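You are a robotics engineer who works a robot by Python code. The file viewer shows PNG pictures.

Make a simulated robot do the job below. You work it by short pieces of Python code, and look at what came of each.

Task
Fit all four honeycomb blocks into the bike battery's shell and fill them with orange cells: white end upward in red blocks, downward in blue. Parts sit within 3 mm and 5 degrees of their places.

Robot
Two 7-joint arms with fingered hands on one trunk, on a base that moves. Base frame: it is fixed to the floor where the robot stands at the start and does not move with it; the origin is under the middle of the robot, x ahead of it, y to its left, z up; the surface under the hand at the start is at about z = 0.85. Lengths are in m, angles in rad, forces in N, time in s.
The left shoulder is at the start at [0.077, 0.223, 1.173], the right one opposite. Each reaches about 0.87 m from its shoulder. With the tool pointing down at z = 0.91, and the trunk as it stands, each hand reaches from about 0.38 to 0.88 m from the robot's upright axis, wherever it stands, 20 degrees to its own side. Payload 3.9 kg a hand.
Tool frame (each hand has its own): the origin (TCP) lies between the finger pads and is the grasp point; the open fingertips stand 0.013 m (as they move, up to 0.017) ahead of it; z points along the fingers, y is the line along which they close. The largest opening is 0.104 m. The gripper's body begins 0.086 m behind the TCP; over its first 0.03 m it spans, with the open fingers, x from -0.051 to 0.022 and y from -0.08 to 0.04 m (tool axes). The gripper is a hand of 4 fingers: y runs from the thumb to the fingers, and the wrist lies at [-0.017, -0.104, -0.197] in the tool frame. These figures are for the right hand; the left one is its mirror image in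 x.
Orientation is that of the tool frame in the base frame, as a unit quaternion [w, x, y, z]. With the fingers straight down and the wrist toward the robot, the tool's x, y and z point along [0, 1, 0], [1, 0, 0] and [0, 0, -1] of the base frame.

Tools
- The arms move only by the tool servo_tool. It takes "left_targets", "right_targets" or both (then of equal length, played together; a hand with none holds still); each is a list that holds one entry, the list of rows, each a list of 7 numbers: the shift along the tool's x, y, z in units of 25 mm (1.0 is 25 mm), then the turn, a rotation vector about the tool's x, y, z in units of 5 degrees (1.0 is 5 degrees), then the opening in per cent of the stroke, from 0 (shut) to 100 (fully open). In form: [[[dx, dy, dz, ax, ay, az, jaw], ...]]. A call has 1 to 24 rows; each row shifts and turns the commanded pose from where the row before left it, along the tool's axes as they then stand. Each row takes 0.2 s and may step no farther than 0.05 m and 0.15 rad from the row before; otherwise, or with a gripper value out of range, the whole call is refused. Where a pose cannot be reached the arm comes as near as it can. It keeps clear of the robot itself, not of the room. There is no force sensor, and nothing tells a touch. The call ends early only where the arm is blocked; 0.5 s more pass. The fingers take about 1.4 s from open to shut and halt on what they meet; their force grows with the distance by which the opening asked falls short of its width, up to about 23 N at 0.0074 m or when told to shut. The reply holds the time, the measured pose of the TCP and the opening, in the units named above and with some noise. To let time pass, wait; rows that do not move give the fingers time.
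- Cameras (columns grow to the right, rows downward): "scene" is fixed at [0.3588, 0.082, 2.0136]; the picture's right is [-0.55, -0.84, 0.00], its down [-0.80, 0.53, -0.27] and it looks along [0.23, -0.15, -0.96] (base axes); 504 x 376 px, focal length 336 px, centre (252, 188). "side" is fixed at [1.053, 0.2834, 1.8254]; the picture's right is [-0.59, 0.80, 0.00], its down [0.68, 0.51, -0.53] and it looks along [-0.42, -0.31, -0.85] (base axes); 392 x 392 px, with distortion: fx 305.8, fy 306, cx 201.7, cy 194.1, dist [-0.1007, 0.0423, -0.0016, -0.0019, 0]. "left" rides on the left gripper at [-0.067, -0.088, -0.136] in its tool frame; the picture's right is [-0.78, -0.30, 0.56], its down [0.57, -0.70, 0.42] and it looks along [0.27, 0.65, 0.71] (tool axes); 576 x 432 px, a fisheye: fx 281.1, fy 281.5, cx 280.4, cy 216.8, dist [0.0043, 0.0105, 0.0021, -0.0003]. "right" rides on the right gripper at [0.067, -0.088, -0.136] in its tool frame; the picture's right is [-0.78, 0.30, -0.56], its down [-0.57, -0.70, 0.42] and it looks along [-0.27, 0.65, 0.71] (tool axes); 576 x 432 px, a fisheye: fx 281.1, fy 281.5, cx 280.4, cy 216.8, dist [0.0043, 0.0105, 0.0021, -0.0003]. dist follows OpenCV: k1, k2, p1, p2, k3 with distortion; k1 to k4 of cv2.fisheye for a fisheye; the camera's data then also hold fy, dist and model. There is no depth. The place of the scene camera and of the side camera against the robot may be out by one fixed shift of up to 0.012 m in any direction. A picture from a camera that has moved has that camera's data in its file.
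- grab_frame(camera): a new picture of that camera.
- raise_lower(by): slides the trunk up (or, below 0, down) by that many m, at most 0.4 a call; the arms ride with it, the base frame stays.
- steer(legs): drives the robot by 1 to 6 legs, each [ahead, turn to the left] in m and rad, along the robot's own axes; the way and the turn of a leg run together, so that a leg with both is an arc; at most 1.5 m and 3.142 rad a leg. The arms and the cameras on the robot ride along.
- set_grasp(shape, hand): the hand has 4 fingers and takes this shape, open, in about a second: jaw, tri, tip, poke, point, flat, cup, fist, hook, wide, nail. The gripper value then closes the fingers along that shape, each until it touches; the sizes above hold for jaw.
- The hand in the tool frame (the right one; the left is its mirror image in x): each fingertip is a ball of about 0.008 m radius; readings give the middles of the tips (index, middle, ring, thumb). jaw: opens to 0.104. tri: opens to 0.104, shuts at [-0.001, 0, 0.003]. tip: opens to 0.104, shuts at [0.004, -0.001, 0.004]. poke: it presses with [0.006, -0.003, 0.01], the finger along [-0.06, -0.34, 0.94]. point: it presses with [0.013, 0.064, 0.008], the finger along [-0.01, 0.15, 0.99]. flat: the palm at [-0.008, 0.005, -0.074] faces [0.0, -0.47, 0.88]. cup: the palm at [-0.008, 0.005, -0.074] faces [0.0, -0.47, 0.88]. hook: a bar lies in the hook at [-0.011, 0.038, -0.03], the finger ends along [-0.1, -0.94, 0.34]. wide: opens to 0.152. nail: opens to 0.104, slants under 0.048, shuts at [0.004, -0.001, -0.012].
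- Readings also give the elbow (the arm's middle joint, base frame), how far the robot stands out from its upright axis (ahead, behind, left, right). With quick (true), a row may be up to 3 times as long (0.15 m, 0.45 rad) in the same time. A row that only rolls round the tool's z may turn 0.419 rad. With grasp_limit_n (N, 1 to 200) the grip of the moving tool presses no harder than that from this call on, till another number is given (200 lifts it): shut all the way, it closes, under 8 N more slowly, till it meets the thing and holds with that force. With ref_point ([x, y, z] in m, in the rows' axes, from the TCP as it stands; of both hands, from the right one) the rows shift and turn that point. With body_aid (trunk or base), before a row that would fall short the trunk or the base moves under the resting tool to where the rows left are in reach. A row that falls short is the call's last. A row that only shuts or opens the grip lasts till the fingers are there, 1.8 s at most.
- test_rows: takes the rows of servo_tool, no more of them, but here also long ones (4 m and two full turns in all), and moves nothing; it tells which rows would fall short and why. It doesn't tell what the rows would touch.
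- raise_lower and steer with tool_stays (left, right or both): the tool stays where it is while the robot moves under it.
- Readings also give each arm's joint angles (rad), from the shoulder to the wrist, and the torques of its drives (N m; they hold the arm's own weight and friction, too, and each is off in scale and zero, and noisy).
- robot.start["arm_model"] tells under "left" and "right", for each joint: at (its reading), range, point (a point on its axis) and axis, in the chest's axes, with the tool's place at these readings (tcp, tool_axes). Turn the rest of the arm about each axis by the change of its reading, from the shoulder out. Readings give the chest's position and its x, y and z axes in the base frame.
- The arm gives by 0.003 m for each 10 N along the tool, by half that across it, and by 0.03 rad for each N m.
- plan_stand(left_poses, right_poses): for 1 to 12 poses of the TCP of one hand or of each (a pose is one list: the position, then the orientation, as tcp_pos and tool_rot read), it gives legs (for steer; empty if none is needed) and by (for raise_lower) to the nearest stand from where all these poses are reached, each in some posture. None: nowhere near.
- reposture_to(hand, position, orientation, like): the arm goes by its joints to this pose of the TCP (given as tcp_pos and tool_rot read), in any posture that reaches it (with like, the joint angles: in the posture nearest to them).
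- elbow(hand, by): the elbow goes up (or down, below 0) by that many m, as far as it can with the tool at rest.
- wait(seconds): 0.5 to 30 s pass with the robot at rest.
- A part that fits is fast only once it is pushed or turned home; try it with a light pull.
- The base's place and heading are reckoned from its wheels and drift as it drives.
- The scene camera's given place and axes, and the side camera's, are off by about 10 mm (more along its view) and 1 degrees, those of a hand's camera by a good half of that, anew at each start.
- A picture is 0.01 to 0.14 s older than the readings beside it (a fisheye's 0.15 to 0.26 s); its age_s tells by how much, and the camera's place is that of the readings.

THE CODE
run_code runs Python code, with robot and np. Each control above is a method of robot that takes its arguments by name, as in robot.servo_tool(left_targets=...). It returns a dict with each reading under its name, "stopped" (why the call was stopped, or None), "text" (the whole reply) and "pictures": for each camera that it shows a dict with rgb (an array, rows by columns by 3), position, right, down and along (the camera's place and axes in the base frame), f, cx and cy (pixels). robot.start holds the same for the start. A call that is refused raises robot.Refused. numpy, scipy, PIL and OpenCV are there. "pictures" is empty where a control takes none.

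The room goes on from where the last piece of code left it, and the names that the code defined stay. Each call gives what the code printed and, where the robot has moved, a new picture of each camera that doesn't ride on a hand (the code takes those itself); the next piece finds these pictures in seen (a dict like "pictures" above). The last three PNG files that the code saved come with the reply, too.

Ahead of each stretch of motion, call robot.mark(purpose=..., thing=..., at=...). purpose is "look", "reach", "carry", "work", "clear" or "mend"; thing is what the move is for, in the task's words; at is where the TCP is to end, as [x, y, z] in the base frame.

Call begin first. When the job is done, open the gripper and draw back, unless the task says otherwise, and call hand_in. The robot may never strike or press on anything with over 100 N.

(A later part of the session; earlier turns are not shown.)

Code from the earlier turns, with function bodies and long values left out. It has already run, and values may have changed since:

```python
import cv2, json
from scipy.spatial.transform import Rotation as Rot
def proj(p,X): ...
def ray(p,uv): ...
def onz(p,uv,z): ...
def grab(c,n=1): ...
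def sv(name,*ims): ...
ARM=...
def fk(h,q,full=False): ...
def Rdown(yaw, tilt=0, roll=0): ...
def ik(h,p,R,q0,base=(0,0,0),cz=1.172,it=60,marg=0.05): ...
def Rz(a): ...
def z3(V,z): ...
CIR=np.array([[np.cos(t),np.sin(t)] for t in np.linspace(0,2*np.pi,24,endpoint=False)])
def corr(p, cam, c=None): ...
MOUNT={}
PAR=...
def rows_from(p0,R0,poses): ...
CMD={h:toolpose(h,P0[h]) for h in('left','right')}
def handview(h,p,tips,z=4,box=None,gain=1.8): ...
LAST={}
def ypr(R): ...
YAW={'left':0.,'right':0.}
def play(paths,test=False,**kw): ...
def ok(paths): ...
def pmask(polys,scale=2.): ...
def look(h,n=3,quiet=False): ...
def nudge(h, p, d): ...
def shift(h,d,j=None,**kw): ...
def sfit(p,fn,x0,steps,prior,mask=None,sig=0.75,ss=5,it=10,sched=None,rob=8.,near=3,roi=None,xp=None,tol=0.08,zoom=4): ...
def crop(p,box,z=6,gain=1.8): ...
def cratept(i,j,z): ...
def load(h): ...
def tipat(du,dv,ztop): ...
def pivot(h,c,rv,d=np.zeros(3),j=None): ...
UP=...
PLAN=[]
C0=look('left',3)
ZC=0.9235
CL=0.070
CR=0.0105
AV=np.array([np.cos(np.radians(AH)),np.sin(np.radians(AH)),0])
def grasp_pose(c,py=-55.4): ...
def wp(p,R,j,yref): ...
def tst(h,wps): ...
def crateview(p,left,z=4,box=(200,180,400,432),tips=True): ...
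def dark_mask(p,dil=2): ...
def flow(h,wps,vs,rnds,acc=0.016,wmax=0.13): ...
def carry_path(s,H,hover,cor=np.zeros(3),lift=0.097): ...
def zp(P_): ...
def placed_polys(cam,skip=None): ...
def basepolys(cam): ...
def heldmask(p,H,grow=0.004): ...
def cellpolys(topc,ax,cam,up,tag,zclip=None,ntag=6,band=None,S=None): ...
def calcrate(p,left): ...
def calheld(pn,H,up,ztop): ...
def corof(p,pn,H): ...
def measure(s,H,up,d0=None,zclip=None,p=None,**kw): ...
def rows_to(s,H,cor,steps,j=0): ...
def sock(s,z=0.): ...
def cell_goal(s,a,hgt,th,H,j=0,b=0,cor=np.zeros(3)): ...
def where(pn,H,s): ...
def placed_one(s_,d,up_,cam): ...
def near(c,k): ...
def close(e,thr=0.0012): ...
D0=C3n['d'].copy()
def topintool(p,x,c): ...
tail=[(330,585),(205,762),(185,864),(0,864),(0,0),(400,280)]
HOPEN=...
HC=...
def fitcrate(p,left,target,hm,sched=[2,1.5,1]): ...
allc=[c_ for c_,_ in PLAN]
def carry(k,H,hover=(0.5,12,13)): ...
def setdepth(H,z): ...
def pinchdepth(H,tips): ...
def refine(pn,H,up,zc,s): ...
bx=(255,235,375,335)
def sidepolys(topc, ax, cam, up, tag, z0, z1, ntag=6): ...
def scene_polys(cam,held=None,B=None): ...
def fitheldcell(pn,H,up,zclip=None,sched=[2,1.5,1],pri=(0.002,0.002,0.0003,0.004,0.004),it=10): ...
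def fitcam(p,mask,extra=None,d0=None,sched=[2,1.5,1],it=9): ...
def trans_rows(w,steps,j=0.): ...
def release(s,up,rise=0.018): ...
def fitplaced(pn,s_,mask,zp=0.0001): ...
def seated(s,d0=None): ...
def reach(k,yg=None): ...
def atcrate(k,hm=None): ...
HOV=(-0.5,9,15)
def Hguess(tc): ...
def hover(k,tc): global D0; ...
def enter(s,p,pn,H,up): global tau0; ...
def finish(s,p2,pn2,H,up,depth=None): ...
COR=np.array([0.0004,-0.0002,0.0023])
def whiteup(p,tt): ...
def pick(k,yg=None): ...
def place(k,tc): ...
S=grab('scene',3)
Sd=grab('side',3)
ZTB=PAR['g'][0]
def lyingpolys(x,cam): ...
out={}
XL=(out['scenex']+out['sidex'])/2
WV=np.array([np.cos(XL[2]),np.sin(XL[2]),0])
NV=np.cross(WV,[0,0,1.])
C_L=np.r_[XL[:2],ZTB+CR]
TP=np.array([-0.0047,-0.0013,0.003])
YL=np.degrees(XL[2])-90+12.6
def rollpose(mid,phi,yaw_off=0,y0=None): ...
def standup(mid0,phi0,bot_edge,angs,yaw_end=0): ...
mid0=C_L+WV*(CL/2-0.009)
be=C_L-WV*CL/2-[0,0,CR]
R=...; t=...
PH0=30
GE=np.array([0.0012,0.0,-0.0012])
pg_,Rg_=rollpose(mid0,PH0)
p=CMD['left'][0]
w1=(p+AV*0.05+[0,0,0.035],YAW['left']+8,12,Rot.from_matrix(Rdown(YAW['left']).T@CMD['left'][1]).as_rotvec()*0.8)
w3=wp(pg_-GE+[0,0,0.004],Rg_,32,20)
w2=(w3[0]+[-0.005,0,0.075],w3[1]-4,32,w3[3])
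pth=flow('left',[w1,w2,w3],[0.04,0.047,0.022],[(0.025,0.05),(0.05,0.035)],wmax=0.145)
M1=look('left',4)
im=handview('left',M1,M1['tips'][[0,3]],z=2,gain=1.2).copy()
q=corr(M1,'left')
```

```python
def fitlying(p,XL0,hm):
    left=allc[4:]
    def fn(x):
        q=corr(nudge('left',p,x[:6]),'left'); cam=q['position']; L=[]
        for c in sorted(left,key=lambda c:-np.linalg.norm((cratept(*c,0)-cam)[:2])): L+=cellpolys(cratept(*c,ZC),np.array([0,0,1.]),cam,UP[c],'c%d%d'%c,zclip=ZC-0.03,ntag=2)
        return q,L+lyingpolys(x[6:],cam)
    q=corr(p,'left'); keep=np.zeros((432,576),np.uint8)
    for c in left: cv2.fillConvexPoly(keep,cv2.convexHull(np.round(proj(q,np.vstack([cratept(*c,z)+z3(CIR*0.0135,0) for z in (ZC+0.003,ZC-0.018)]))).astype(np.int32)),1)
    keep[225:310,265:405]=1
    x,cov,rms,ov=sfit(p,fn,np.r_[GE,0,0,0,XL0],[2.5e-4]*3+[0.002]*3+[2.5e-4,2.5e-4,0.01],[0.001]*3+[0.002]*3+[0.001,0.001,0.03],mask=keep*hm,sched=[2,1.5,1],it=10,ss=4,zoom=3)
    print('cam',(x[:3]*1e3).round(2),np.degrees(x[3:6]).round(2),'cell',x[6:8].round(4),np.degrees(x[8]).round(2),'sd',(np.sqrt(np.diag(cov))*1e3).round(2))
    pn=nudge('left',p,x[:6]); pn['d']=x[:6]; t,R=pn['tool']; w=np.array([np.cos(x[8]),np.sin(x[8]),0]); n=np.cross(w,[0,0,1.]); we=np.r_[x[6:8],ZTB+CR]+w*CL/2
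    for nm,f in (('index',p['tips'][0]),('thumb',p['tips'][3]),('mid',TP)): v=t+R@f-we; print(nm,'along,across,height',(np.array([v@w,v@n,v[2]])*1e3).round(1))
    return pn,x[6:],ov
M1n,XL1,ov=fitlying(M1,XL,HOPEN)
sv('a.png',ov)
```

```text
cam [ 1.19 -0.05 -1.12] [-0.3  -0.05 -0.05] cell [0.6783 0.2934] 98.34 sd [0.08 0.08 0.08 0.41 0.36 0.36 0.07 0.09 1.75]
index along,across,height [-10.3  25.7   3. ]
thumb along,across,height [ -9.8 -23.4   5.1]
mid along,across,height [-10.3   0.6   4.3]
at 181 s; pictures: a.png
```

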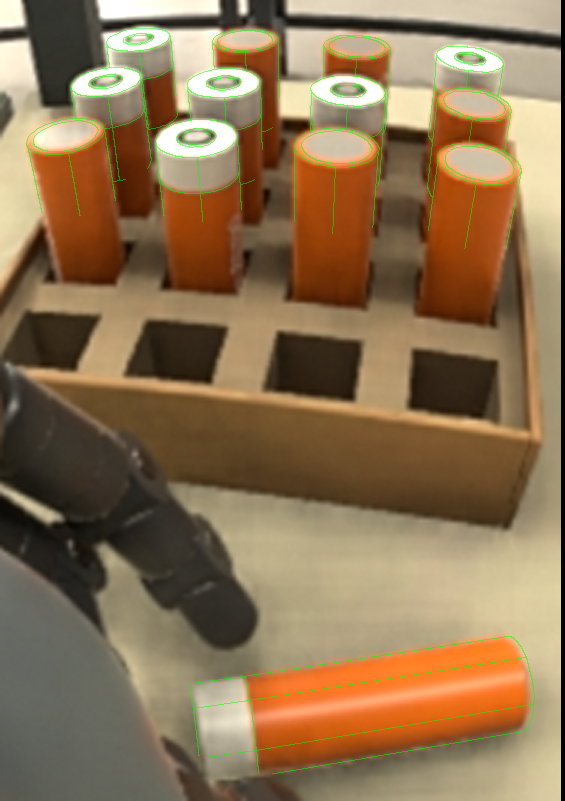

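```python
p,R=CMD['left']; d=np.array([0,0,-0.0047])-NV*0.0005
play({'left':[(p+d*0.6,R,30.,YAW['left']),(p+d,R,27.,YAW['left']),(p+d,R,26.,YAW['left']),(p+d,R,0.,YAW['left'])]},grasp_limit_n=10)
M2=look('left',4)
HM2=pmask([list(zp([(240,0),(295,85),(335,135),(390,200),(422,280),(410,315),(345,325),(300,290),(250,270),(230,290),(285,385),(345,410),(390,400),(446,425),(456,500),(430,556),(330,596),(130,652)]))+tail])
M2n,XL2,ov=fitlying(M2,XL1,HM2)
sv('a.png',ov,crop(M2,(230,190,410,350),5,1.2))
```

```text
left cmd [0.673  0.3241 0.8629] meas-cmd mm [-1.1 -0.5  0.7] read-cmd [ 0.4 -0.4 -0.8] deg [ 0.01 -0.37 -0.16] w 0.0182 tips [[-0.0084, 0.0159, 0.0037], [0.0009, -0.0153, 0.002]]
cam [ 0.01  0.69 -1.28] [-0.29 -0.09 -0.  ] cell [0.6768 0.2944] 95.43 sd [0.08 0.09 0.07 0.43 0.34 0.42 0.08 0.11 1.86]
index along,across,height [-9.7 16.8 -1.2]
thumb along,across,height [ -8.9 -15.8  -0.9]
mid along,across,height [-10.6  -0.7  -0.5]
at 183 s; pictures: scene, side, a.png
```

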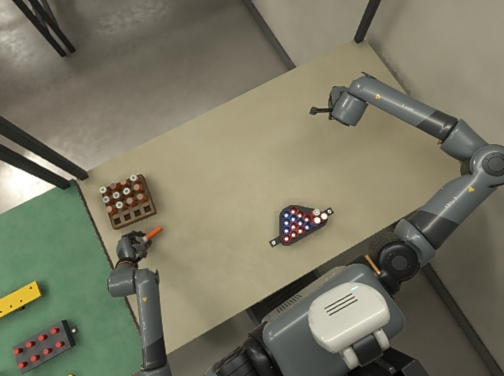

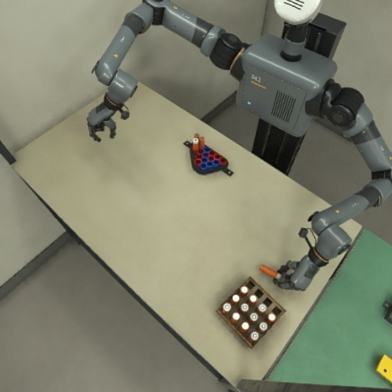

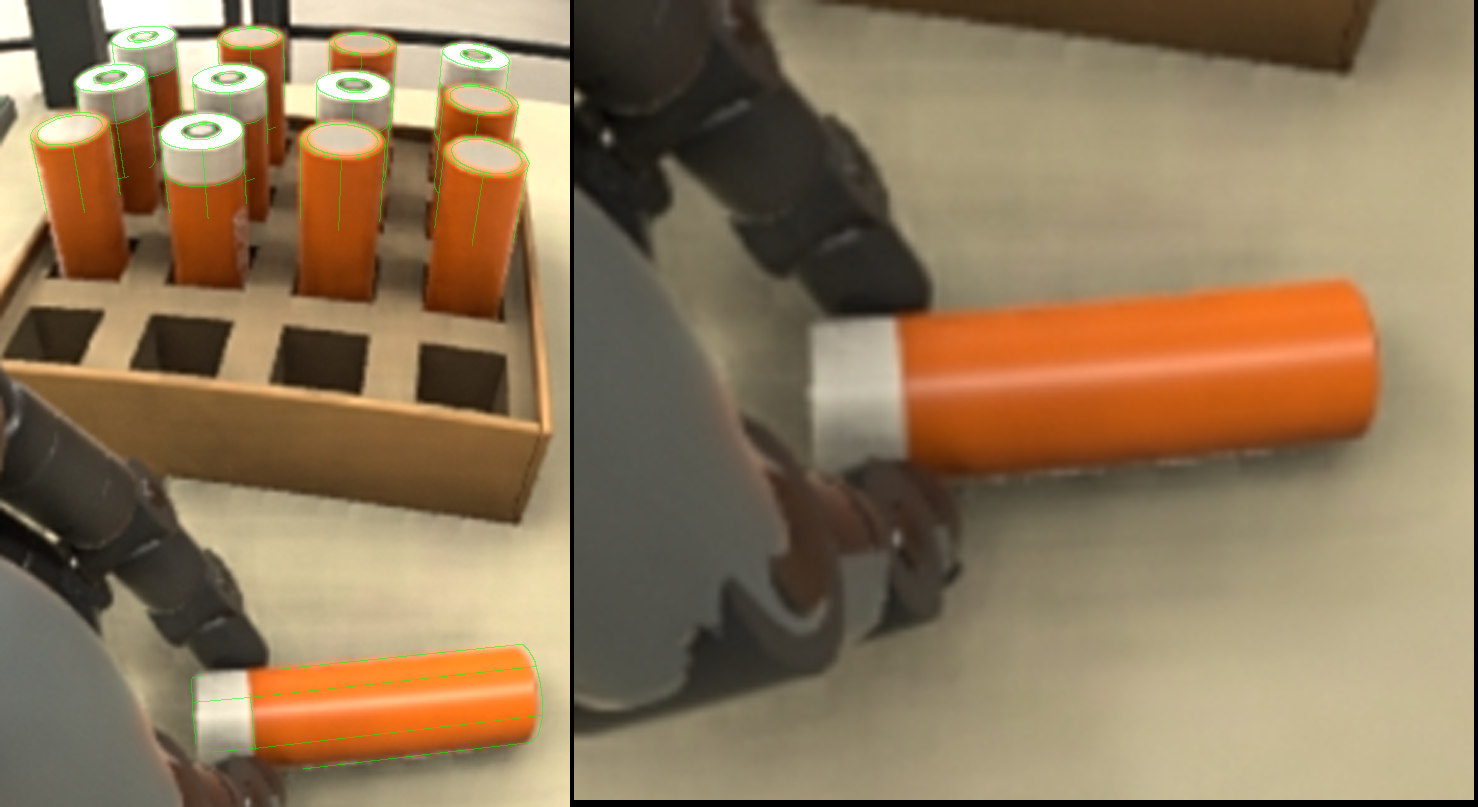

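```python
WV=np.array([np.cos(XL2[2]),np.sin(XL2[2]),0]); NV=np.cross(WV,[0,0,1.]); C_L=np.r_[XL2[:2],ZTB+CR]
t,R=M2n['tool']; HL=(R.T@(C_L-WV*CL/2-t),R.T@WV); print('in hand',HL)
p0,R0=CMD['left']; be=p0+R0@R.T@(C_L-WV*CL/2-[0,0,CR]-t); N=17; pth=[]; yref=YAW['left']
tt_=np.linspace(0,1,2001); v=np.minimum(1,np.minimum(tt_,1-tt_)/0.17); ss=np.cumsum(v); ss/=ss[-1]
for i in range(1,N+1):
    u=np.interp(i/N,tt_,ss); a=90*u; m=np.clip((a-12)/78,0,1); m=m*m*(3-2*m)*0.5+m*0.5
    dR=Rz(np.radians(-60*m))@Rot.from_rotvec(NV*np.radians(a)).as_matrix(); P_=be+dR@(p0-be)+[0,0,0.0022*min(1,3*u)]; w_=wp(P_,dR@R0,0,yref); yref=w_[1]; pth.append((P_,dR@R0,0.,yref))
print(max(np.linalg.norm(Rot.from_matrix(a[1].T@b[1]).as_rotvec()) for a,b in zip(pth,pth[1:])),yref); ok({'left':pth})
robot.mark(purpose='mend',thing='fallen orange cell, stood on its end',at=pth[-1][0].tolist()); 
play({'left':pth+[pth[-1]]*2})
M3=look('left',4); print(LAST['text'].split('right_tcp')[0])
im=handview('left',M3,M3['tips'][[0,3]],z=2,gain=1.2).copy(); q=corr(M3,'left'); t,R=M3['tool']
for V,l in cellpolys(t+R@(HL[0]+HL[1]*CL),R@HL[1],q['position'],1,'h',ntag=2): cv2.polylines(im,[np.round(((proj(q,V)+.5)*2-.5)*16).astype(np.int32)],True,(0,255,255),1,cv2.LINE_AA,4)
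sv('a.png',im)
```

```text
in hand (array([-0.05434, -0.01537,  0.03253]), array([ 0.82768,  0.24766, -0.50359]))
0.15429716659678705 -48.1042815377776
Traceback (most recent call last):
  File "code136", line 10, in <module>
    play({'left':pth+[pth[-1]]*2})
    ~~~~^^^^^^^^^^^^^^^^^^^^^^^^^^
Refused: row 9 steps farther than a row can; nothing moved
at 183 s; pictures: scene, side
```

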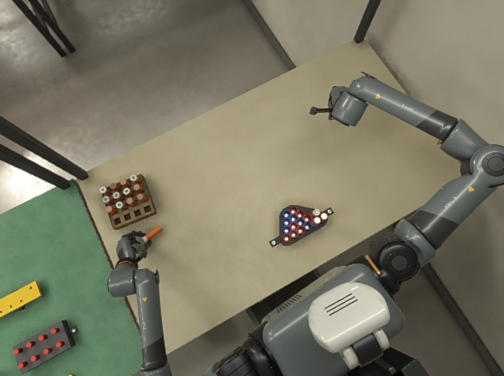

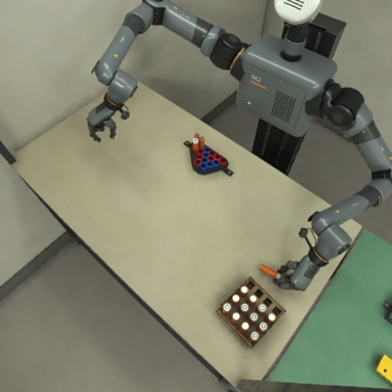

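```python
N=20; pth=[]; yref=YAW['left']
for i in range(1,N+1):
    u=np.interp(i/N,tt_,ss); a=90*u; m=np.clip((a-12)/78,0,1); m=m*m*(3-2*m)*0.5+m*0.5
    dR=Rz(np.radians(-58*m))@Rot.from_rotvec(NV*np.radians(a)).as_matrix(); P_=be+dR@(p0-be)+[0,0,0.0022*min(1,3*u)]; w_=wp(P_,dR@R0,0,yref); yref=w_[1]; pth.append((P_,dR@R0,0.,yref))
print(max(np.linalg.norm(Rot.from_matrix(a[1].T@b[1]).as_rotvec()) for a,b in zip(pth,pth[1:])),yref); ok({'left':pth})
play({'left':pth+[pth[-1]]*2})
M3=look('left',4); print(LAST['text'].split('right_tcp')[0])
im=handview('left',M3,M3['tips'][[0,3]],z=2,gain=1.2).copy(); q=corr(M3,'left'); t,R=M3['tool']
for V,l in cellpolys(t+R@(HL[0]+HL[1]*CL),R@HL[1],q['position'],1,'h',ntag=2): cv2.polylines(im,[np.round(((proj(q,V)+.5)*2-.5)*16).astype(np.int32)],True,(0,255,255),1,cv2.LINE_AA,4)
sv('a.png',im)
```

```text
0.12899972360580894 -46.104281537777624
left cmd [0.6711 0.2537 0.9197] meas-cmd mm [-0.2 -2.2  0.7] read-cmd [ 0.2 -1.3 -0.7] deg [ 0.14 -0.3  -0.14] w 0.0177 tips [[-0.0084, 0.0159, 0.0037], [-0.0004, -0.0164, 0.0028]]
t: 187.9
left_tcp_pos: [0.6713, 0.2524, 0.919]
left_tool_rot: [-0.082, 0.779, 0.381, 0.492]
left_grip_width: 0.0177
left_shape: tip
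left_fingertips: [[-0.0084, 0.0159, 0.0037], [0.0109, -0.0023, -0.0575], [0.0299, -0.0035, -0.065], [-0.0004, -0.0164, 0.0028]]
left_joint angles: [0.066, 1.23, -0.754, 2.222, -0.609, -0.873, 0.698]
left_joint torques: [7.54, 7.83, 7.97, 2.94, -0.66, -0.26, 0.1]
left_elbow: [0.2383, 0.4871, 1.058]
at 188 s; pictures: scene, side, a.png
```

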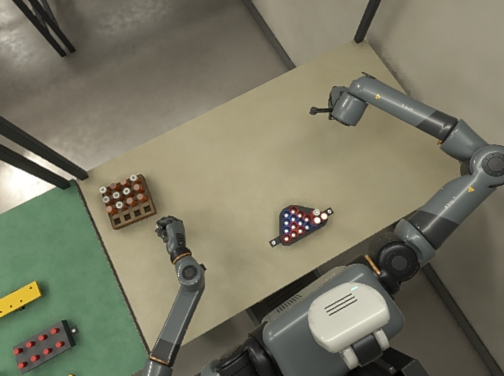

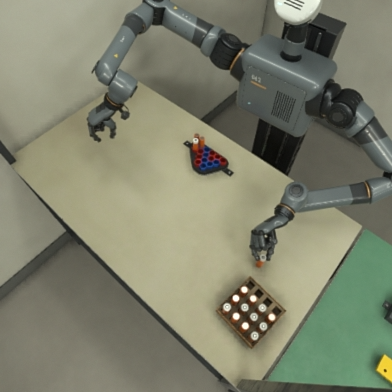

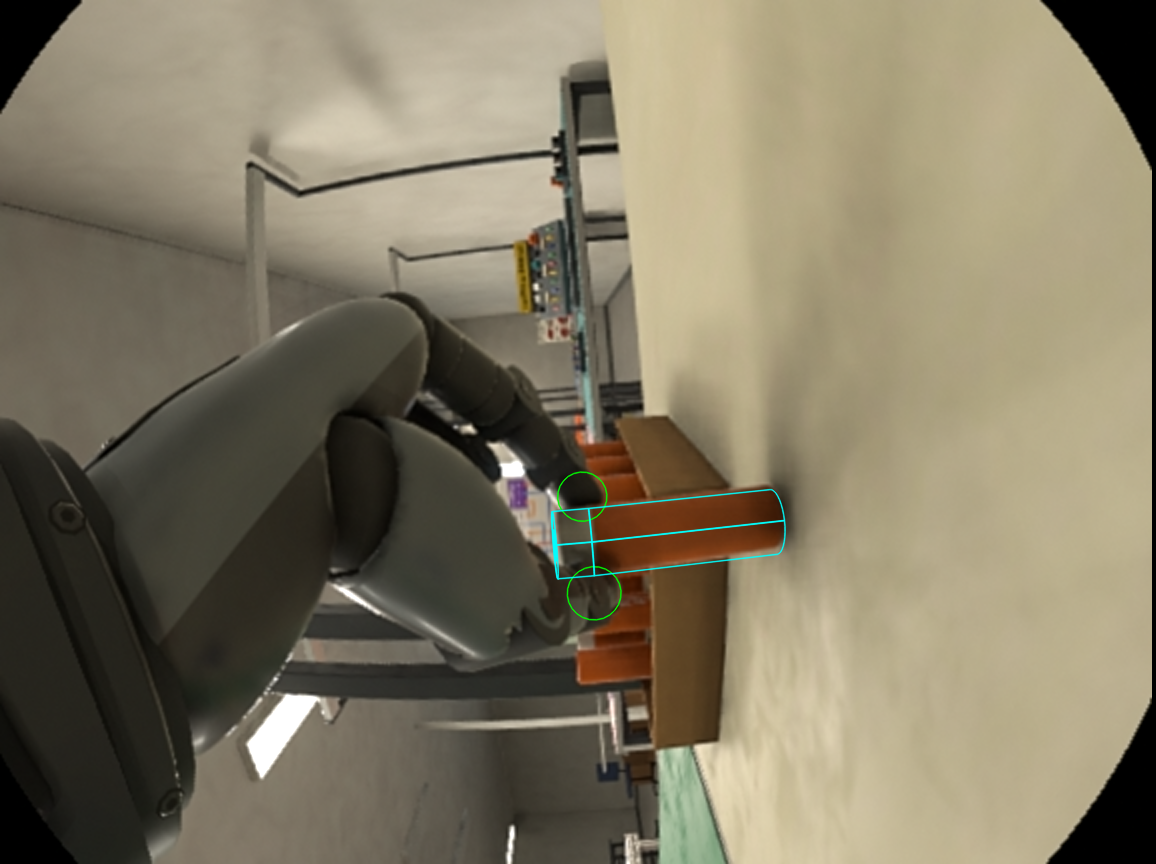

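```python
def freecell(tp,ax,cam,up=1):
    if (cam-tp)@ax>0: return cellpolys(tp,ax,cam,up,'h',ntag=4)
    L=cellpolys(tp,ax,cam,up,'h',ntag=4); return [l for l in L if l[1][1:] not in('top','ring','but','disc')]
def fitfree(p,H,hm,pri=(0.001,)*3+(0.003,)*2):
    t,R=p['tool']; q=corr(p,'left'); top0=t+R@(H[0]+H[1]*CL); b0=t+R@H[0]
    def un(x): tp=top0+x[:3]; ax=tp-(b0+np.r_[x[3:5],x[2]]); return tp,ax/np.linalg.norm(ax)
    x,cov,rms,ov=sfit(p,lambda x:(q,freecell(*un(x),q['position'])),np.zeros(5),[2.5e-4]*5,pri,mask=hm,sched=[1.5,1],it=8,zoom=6)
    tp,ax=un(x); print('dx',(x*1e3).round(2),'lean deg',np.degrees(ax[:2]).round(1),'bottom over table mm',round((tp[2]-CL*ax[2]-ZTB)*1e3,2),'top',tp.round(4)); return (R.T@(tp-ax*CL-t),R.T@ax),ov
HL2,ov=fitfree(M3,HL,HM2)
t,R=M3['tool']; gap=(t+R@HL2[0])[2]-ZTB-0.0007; tau0=np.array(LAST['left_joint torques'])
shift('left',[0,0,-(gap+0.0008)],n=3,hold=1); print('load',load('left').round(1))
M4=look('left',4); HL3,ov2=fitfree(M4,HL2,HM2)
Sd=grab('side',3)
sv('a.png',ov,ov2,crop(Sd,(235,225,295,285),8,1.2))
```

```text
dx [-1.25  0.77 -0.77  1.51  0.09] lean deg [-2.5  0.4] bottom over table mm 2.12 top [0.6701 0.2535 0.9238]
load [-0.1  1.9  0.6]
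left cmd [0.6711 0.2537 0.9175] meas-cmd mm [-1.3 -1.6 -0.2] read-cmd [ 0.8 -1.9 -1. ] deg [ 0.19 -0.12 -0.1 ] w 0.0177 tips [[-0.0084, 0.0159, 0.0037], [0.0005, -0.0151, 0.0026]]
dx [-0.05  0.32  0.23  1.83  0.18] lean deg [-4.   0.5] bottom over table mm 0.23 top [0.67   0.2538 0.9218]
at 189 s; pictures: scene, side
```

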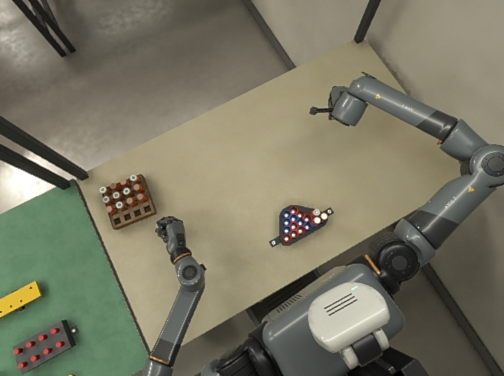

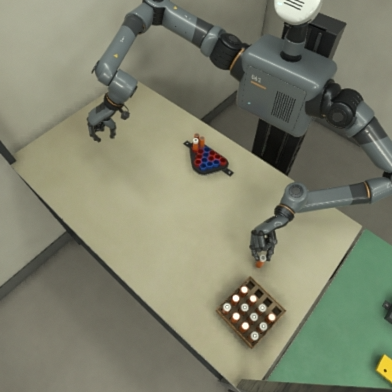

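```python
sv('b.png',ov2,crop(Sd,(235,225,295,285),8,1.2)); sv('c.png',crop(M3,(360,225,420,300),8,2.0),crop(M4,(360,225,420,300),8,2.0))
```

```text
at 189 s; pictures: b.png, c.png
```

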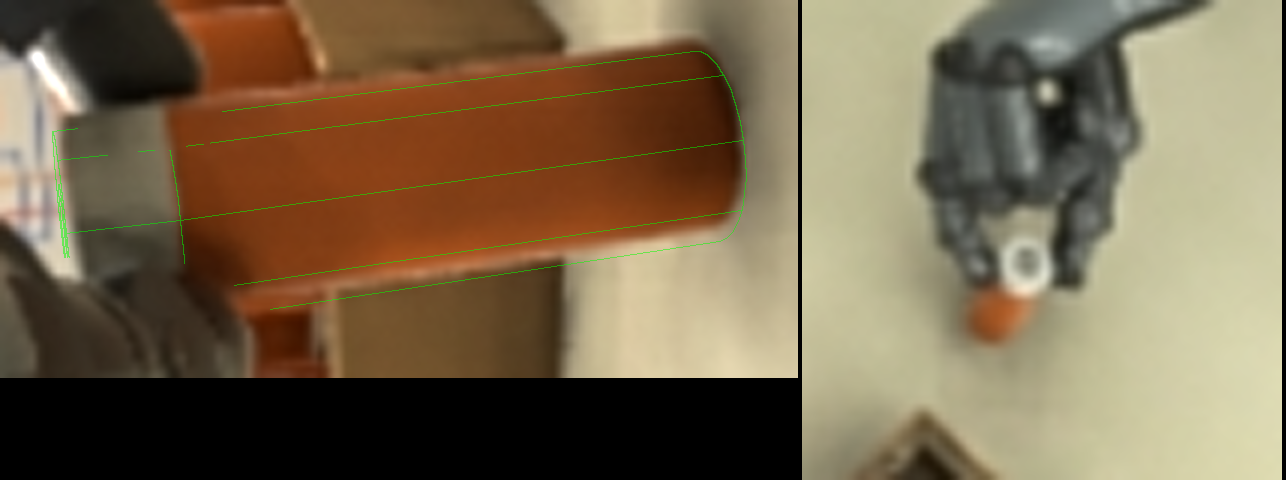

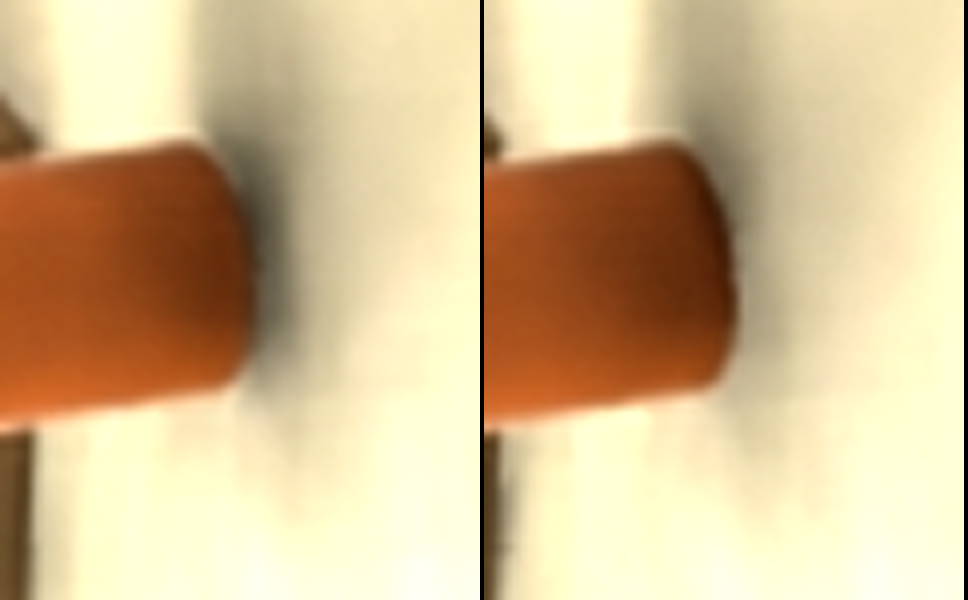

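```python
TT0=np.array([-0.005,-0.0012,-0.0047])
t,R=CMD['left']; topc=t+R@(HL[0]+HL[1]*CL); topc[2]=ZTB+CL; print(topc)
yg=-40.; g=topc-Rdown(yg)@TT0-[0,0,-0.001]; Rg=Rdown(yg); rv=Rot.from_matrix(Rg@R.T).as_rotvec(); m0=t+R@TP; m1=g+Rg@TP; N=11; pth=[(t,R,33.,YAW['left'])]*2
for i in range(1,N+1):
    u=np.interp(i/N,tt_,ss); Ri=Rot.from_rotvec(rv*u).as_matrix()@R; P_=m0+(m1-m0)*u-Ri@TP; pth.append((P_,Ri,33. if i<N-1 else 30.,wp(P_,Ri,0,-42)[1]))
print(np.linalg.norm(rv),m1-m0); ok({'left':pth})
robot.mark(purpose='mend',thing='fallen orange cell, gripped anew from above',at=g.tolist())
play({'left':pth+[pth[-1]]*2})
M5=look('left',4); S=grab('scene',2); Sd=grab('side',2)
im=handview('left',M5,M5['tips'][[0,3]],z=2,gain=1.2).copy(); q=corr(M5,'left')
for V,l in cellpolys(topc,np.array([0,0,1.]),q['position'],1,'h',ntag=2): cv2.polylines(im,[np.round(((proj(q,V)+.5)*2-.5)*16).astype(np.int32)],True,(0,255,255),1,cv2.LINE_AA,4)
sv('a.png',im)
```

```text
[0.67133 0.25275 0.92173]
1.0488371703769654 [ 0.00013 -0.00062  0.00326]
left cmd [0.6755 0.2558 0.918 ] meas-cmd mm [-1.1 -1.6 -0.6] read-cmd [-0.1 -2.  -0.9] deg [-0.04 -0.47  0.01] w 0.0285 tips [[-0.0087, 0.022, 0.0037], [0.0001, -0.0245, 0.0027]]
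at 193 s; pictures: scene, side, a.png
```

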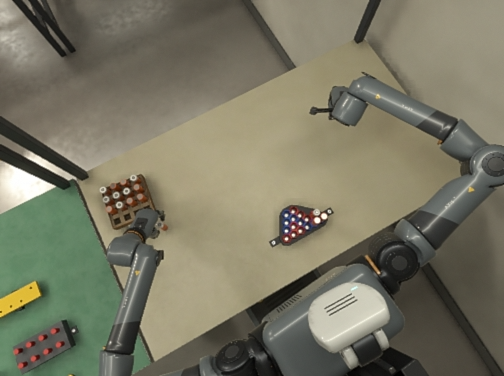

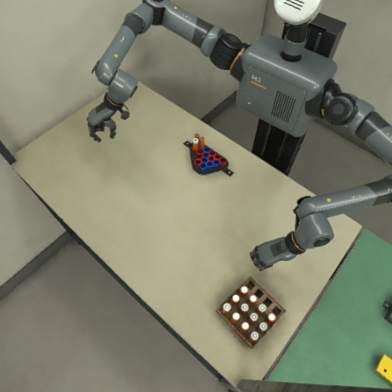

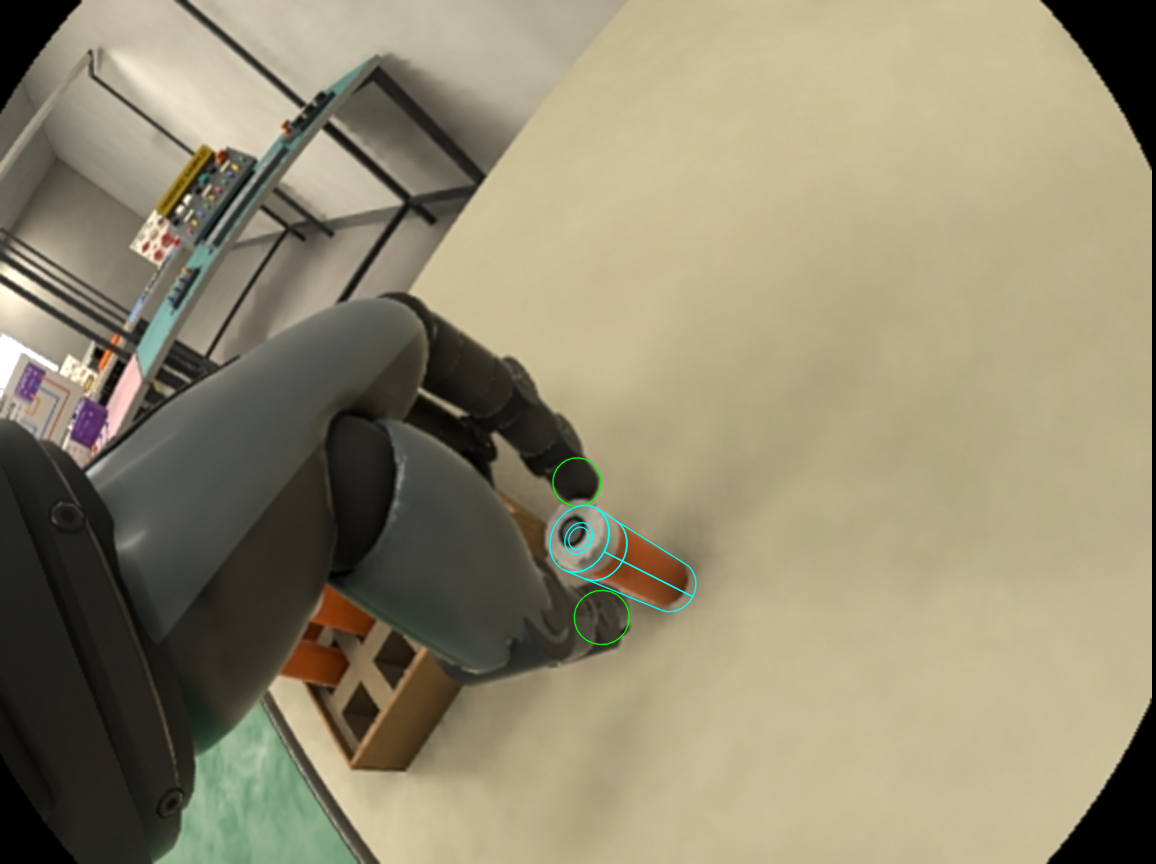

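```python
def fitstand(p,topc,hm):
    q=corr(p,'left'); x,cov,rms,ov=sfit(p,lambda x:(q,cellpolys(topc+x,np.array([0,0,1.]),q['position'],1,'h',ntag=6)),np.array([0,0,0.0009]),[2.5e-4]*3,[0.004,0.004,0.0003],mask=hm,sched=[3,2,1.5,1],it=10,zoom=7)
    t,R=p['tool']; tt=R.T@(topc+x-t); print((x*1e3).round(2),'top in tool',(tt*1e3).round(2)); return tt,ov
tt,ov=fitstand(M5,topc,HOPEN); e=-CMD['left'][1]@(tt-TT0); print(e)
sv('a.png',ov)
```

```text
[ 2.94 -1.27  0.39] top in tool [-4.09  1.87 -4.09]
[-0.00294  0.00127  0.00061]
at 193 s; pictures: a.png
```

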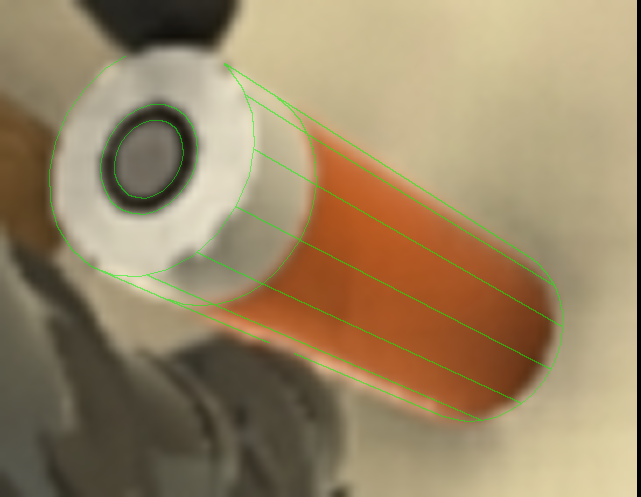

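```python
close(e*0.9)
M6=look('left',4); tc,ov=fitstand(M6,topc+[0.0029,-0.0013,0],HC)
sv('a.png',ov,crop(M6,bx,6,1.4))
```

```text
closed w 0.017 [[-0.0079, 0.0139, 0.0039], [0.0013, -0.0173, 0.0035]]
left cmd [0.6781 0.2547 0.9175] meas-cmd mm [-2.1 -0.9  0.4] read-cmd [-1.8 -1.5 -1.5] deg [-0.06 -0.43 -0.05] w 0.017 tips [[-0.0079, 0.0139, 0.0039], [0.0013, -0.0173, 0.0035]]
[0.78 1.3  0.77] top in tool [-3.45 -1.14 -5.02]
at 195 s; pictures: scene, side, a.png
```

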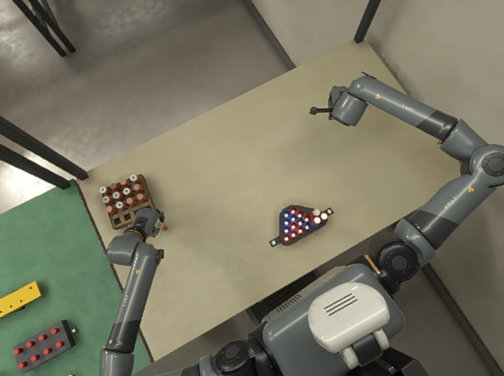

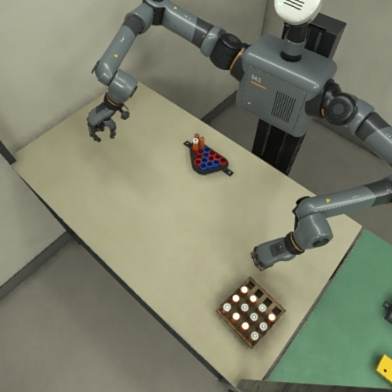

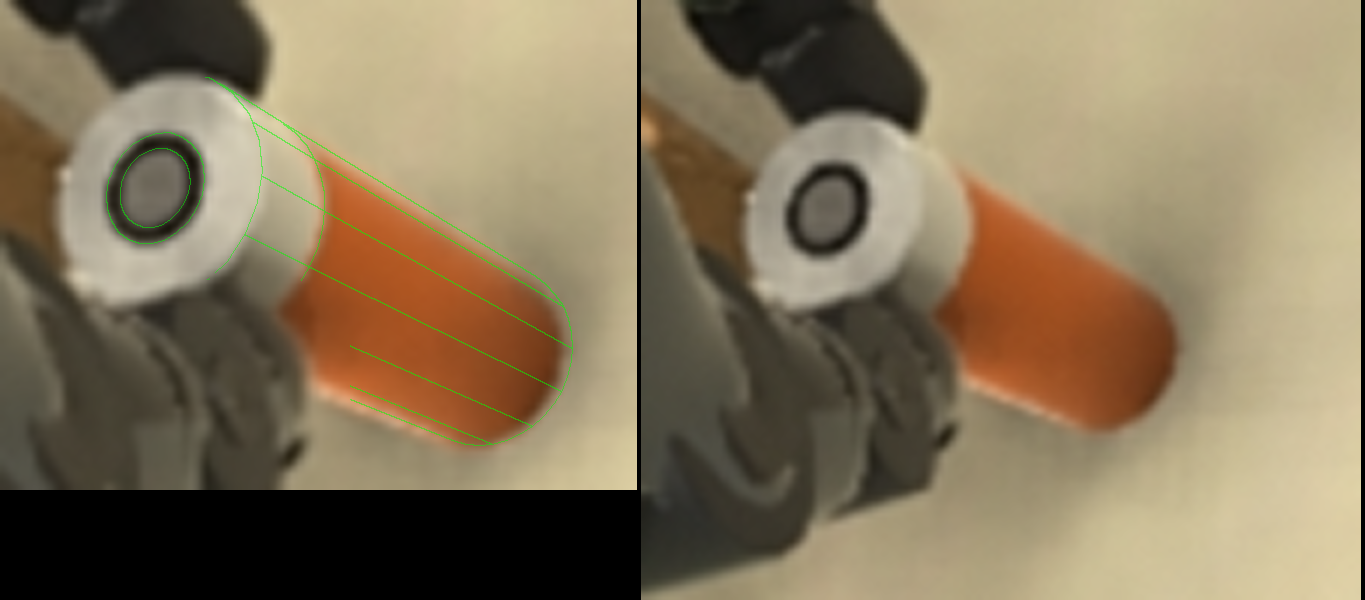

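```python
def carry_path(s,H,hover,cor=np.zeros(3),lift=0.097):
    p=CMD['left'][0]; y=YAW['left']; tailw=[cell_goal(s,50,58,hover[2],H,cor=cor),cell_goal(s,*hover,H,cor=cor)]
    if lift<0.06: return flow('left',[(p+[0,0,lift],y,0)]+tailw,[0.025,0.045,0.026],[(0.02,0.05),(0.05,0.03)])
    return flow('left',[(p+[0,0,0.018],y,0),(p+[0,0,lift],y,0)]+tailw,[0.011,0.032,0.048,0.026],[0.002,(0.022,0.035),(0.05,0.03)])
def carry(k,H,hover=HOV,lift=0.097):
    c,s=PLAN[k]; pth=carry_path(s,H,hover,cor=COR,lift=lift); ok({'left':pth})
    robot.mark(purpose='carry',thing='orange cell, white end '+('up, to a red block' if UP[c] else 'down, to a blue block'),at=cell_goal(s,0,-8,0,H)[0].tolist())
    play({'left':pth+[pth[-1]]*(2 if len(pth)!=23 else 1)}); print('rows',len(pth)); assert LAST['left_grip_width']>0.011,'cell lost'
def hover(k,tc,lift=0.097):
    global D0
    c,s=PLAN[k]; Hs=Hguess(tc); carry(k,Hs,HOV,lift)
    p,pn,H,ov,ov2=measure(s,Hs,UP[c],d0=D0,pri=(0.002,0.002,0.0001,0.004,0.004)); D0=pn['d']
    H,ov2=refine(pn,H,UP[c],tc[2],s); print('cor',(corof(p,pn,H)*1e3).round(2)); return p,pn,H,ov,ov2
k=3; c,s=PLAN[k]; COR=np.array([0.0005,-0.0003,0.0015])
p,pn,H,ov,ov2=hover(k,tc,lift=0.04)
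sv('a.png',ov2,ov)
```

```text
rows 19
left cmd [ 0.4349 -0.1638  0.9542] meas-cmd mm [-0.5  0.1  3.8] read-cmd [-0.8  1.1  2.8] deg [-0.45  0.03 -0.36] w 0.0176 tips [[-0.0079, 0.0139, 0.0039], [0.0, -0.0169, 0.0018]]
cam mm [-1.04  0.82  0.29] deg [-0.58 -0.04  0.26] rms 4.7 | held dx [-0.89  0.53  0.02  0.15  1.06] top [-4.6 -1.6 -5.8] vs tips [-0.7 -0.1 -8.6]
   a,b,h,lean a,b: [-2.54  0.16  8.81 15.67  1.35] | in tool [-3.6 -1.1 64.2]
depth by pinch -4.4, by crate -5.9 -> a,b,h,lean: [-2.82  0.02  8.25 15.51  1.2 ] in tool [-3.5 -0.9 64.8]
cor [-0.57 -0.87  1.06]
at 199 s; pictures: scene, side, a.png
```

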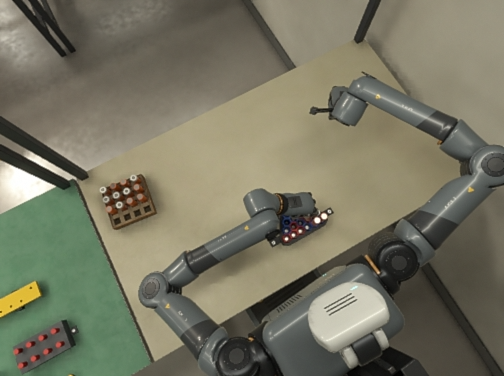

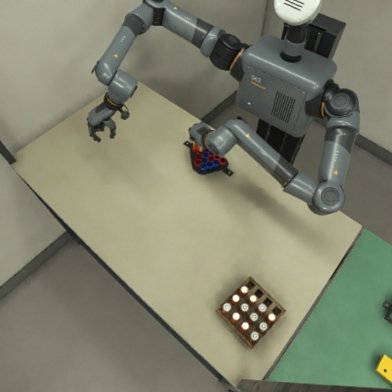

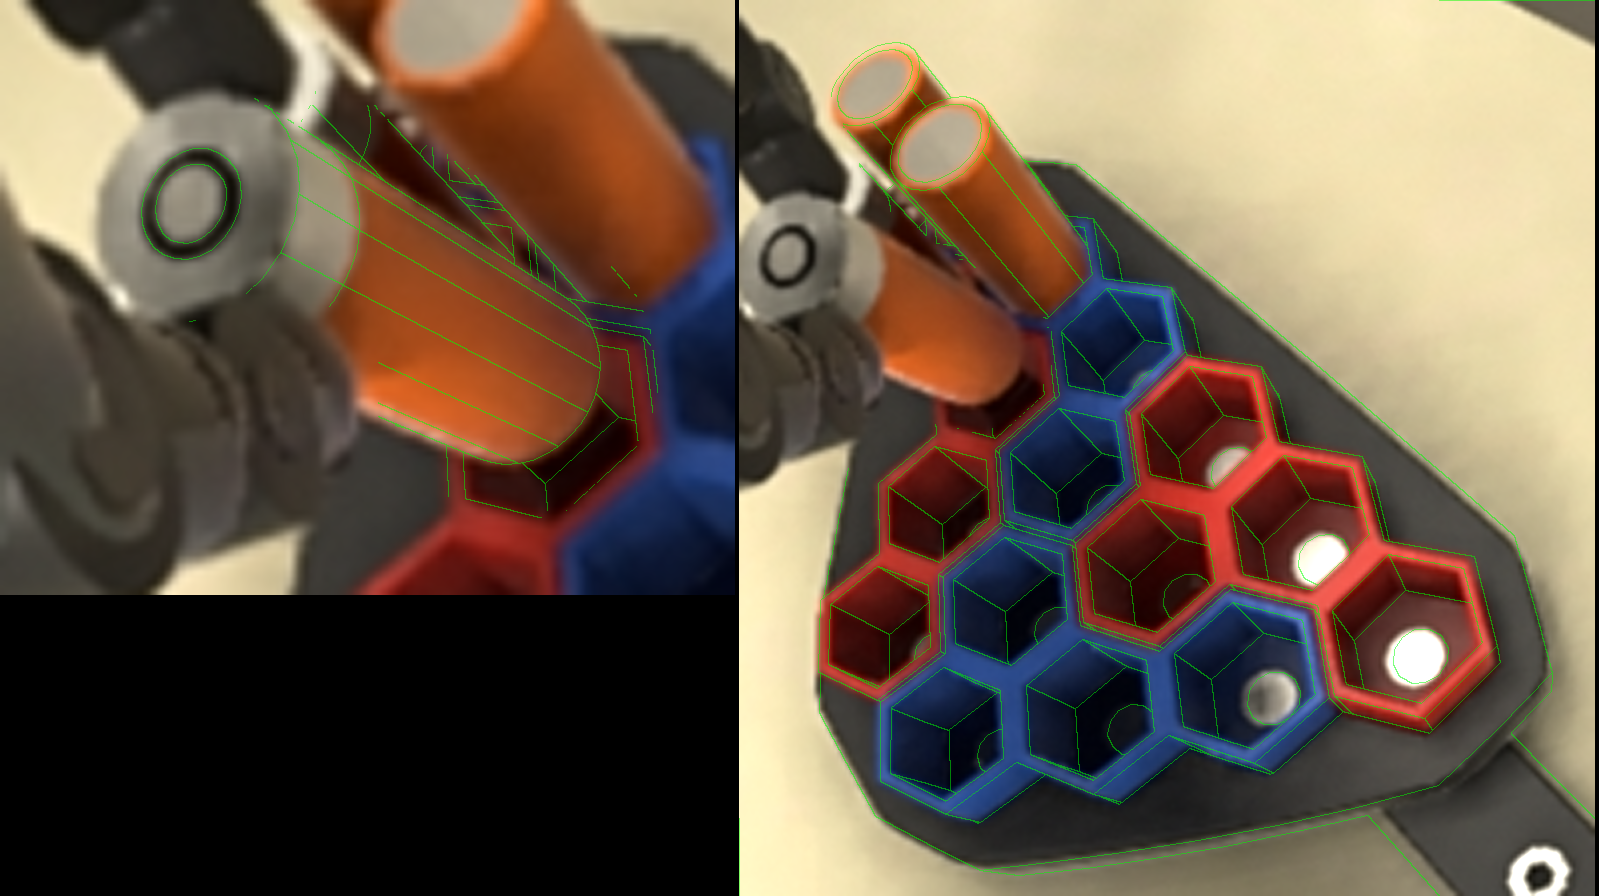

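```python
def fitcam(p,mask,extra=None,d0=None,sched=[3,2.5,2,1.5,1],it=16):
    def fn(x):
        q=corr(nudge('left',p,x),'left'); cam=q['position']; return q,scene_polys(cam)
    x,cov,rms,ov=sfit(p,fn,np.zeros(6) if d0 is None else d0,[2.5e-4]*3+[0.002]*3,[0.002]*3+[0.003]*3,mask=mask,sched=sched,xp=np.zeros(6),it=it,ss=4,tol=0.05)
    pn=nudge('left',p,x); pn['d']=x; return pn,np.sqrt(np.diag(cov)),rms,ov
for d0 in (pn['d'],np.array([-0.001,0.001,0.003,-0.005,-0.005,0.002])):
    _,pn_,H_,ov,ov2=measure(s,H,UP[c],p=p,d0=d0,pri=(0.002,0.002,0.0001,0.004,0.004))
sv('a.png',ov2,ov)
```

```text
cam mm [-2.1   0.85  1.55] deg [-0.33 -0.2   0.48] rms 4.1 | held dx [ 0.   -0.01 -0.02 -0.03  0.  ] top [-4.4 -1.2 -5.2] vs tips [-0.5  0.3 -8.1]
   a,b,h,lean a,b: [-2.62  0.64  9.06 15.22  1.22] | in tool [-3.5 -0.9 64.8]
cam mm [-1.6   0.82  1.67] deg [-0.31 -0.04  0.4 ] rms 4.1 | held dx [ 0.   -0.01 -0.03 -0.03  0.  ] top [-4.4 -1.2 -5.2] vs tips [-0.5  0.3 -8.1]
   a,b,h,lean a,b: [-2.55  0.71  9.29 15.3   1.05] | in tool [-3.5 -0.9 64.8]
at 199 s; pictures: a.png
```

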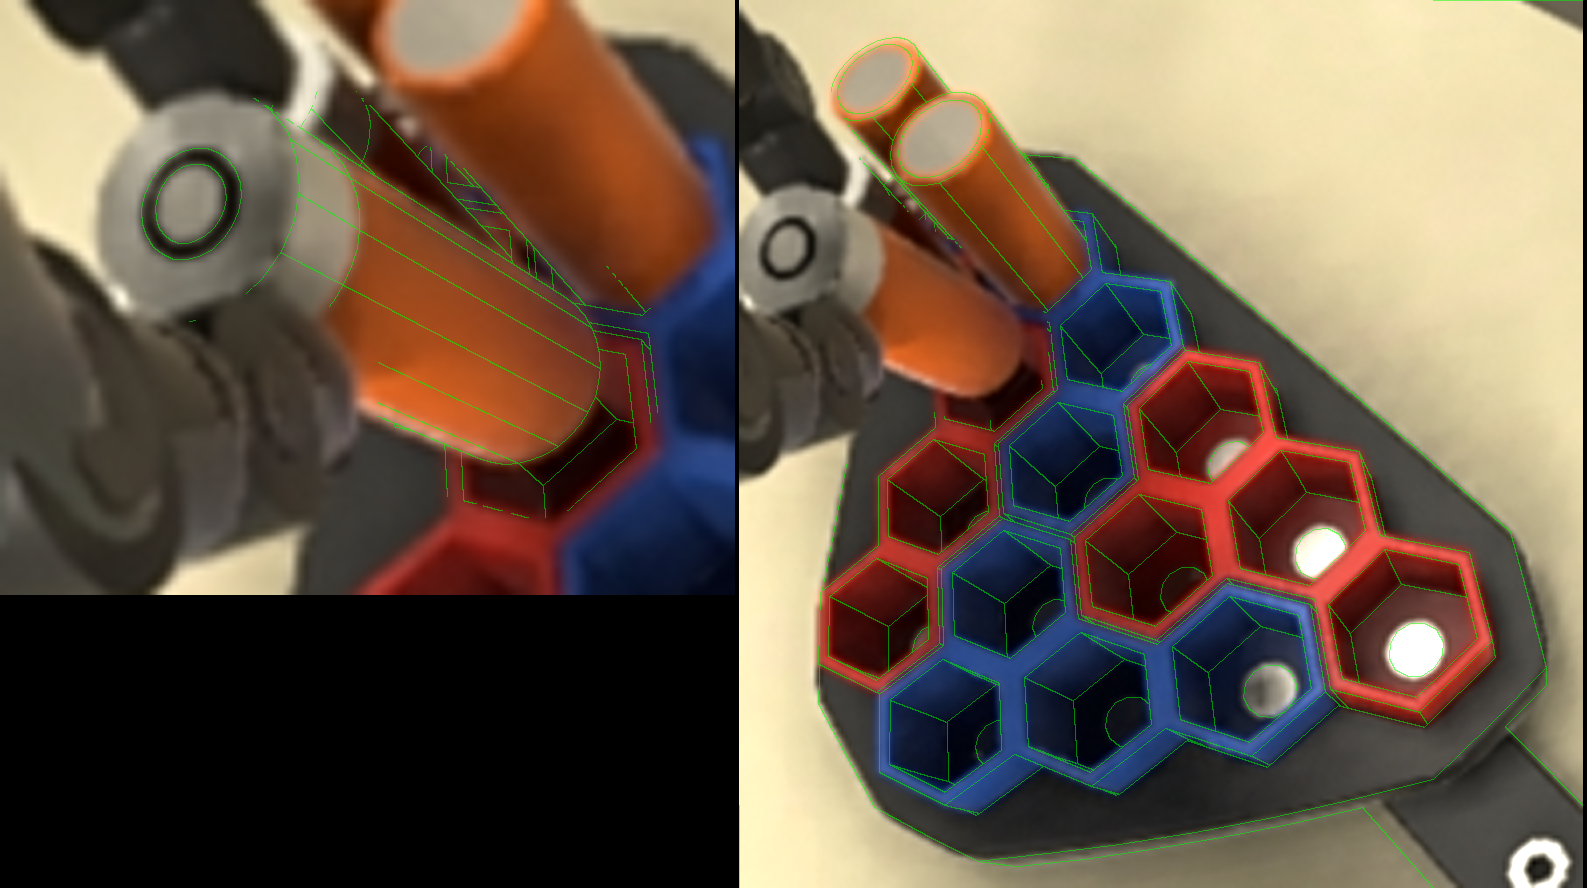

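```python
pn,H=pn_,H_; D0=np.array([-0.0012,0.0007,0.002,-0.005,-0.005,0.004])
p2,pn2,H2,oe,good=enter(s,p,pn,H,UP[c]); print(good)
if good:
    p7,pn7,o1,o2=finish(s,p2,pn2,H,UP[c]); sv('a.png',oe,o1)
else: sv('a.png',oe,crop(p2,bx,6,1.6))
```

```text
load [-1.5  0.2  2.1]
left cmd [ 0.4376 -0.1612  0.9407] meas-cmd mm [-0.1 -0.5  2.8] read-cmd [-0.6 -1.7  2.4] deg [-0.4  -0.02 -0.29] w 0.0174 tips [[-0.0079, 0.0139, 0.0039], [0.0, -0.0169, 0.0018]]
cam mm [-1.57  0.46  1.58] deg [-0.6  -0.13  0.47] rms 4.0 | held dx [ 0.05 -0.02  0.02  0.87  2.96] top [-4.3 -1.3 -5.2] vs tips [-0.4  0.2 -8.1]
   a,b,h,lean a,b: [-2.18 -2.53 -3.16 17.68  2.55] | in tool [-2.7  2.  64.7]
slip of top 0.06 rigid a,b,h [ 0.35 -0.97 -3.95 15.49  1.31]
True
depth 7.5 load [ 0.8 -0.8 -0.6]
left cmd [ 0.4283 -0.1744  0.9573] meas-cmd mm [ 1.5 -1.   5.8] read-cmd [ 1.9 -2.5  3.3] deg [-0.58 -0.15 -0.1 ] w 0.0325 tips [[-0.0093, 0.0213, 0.004], [0.0003, -0.0244, 0.0026]]
cam [ 0.3  -0.9   2.39] [-0.27 -0.12  0.09]
placed (3, 1) top off mm [-0.65  0.89 -0.02] lean deg 1.1 rms 4.8
at 204 s; pictures: scene, side, a.png
```

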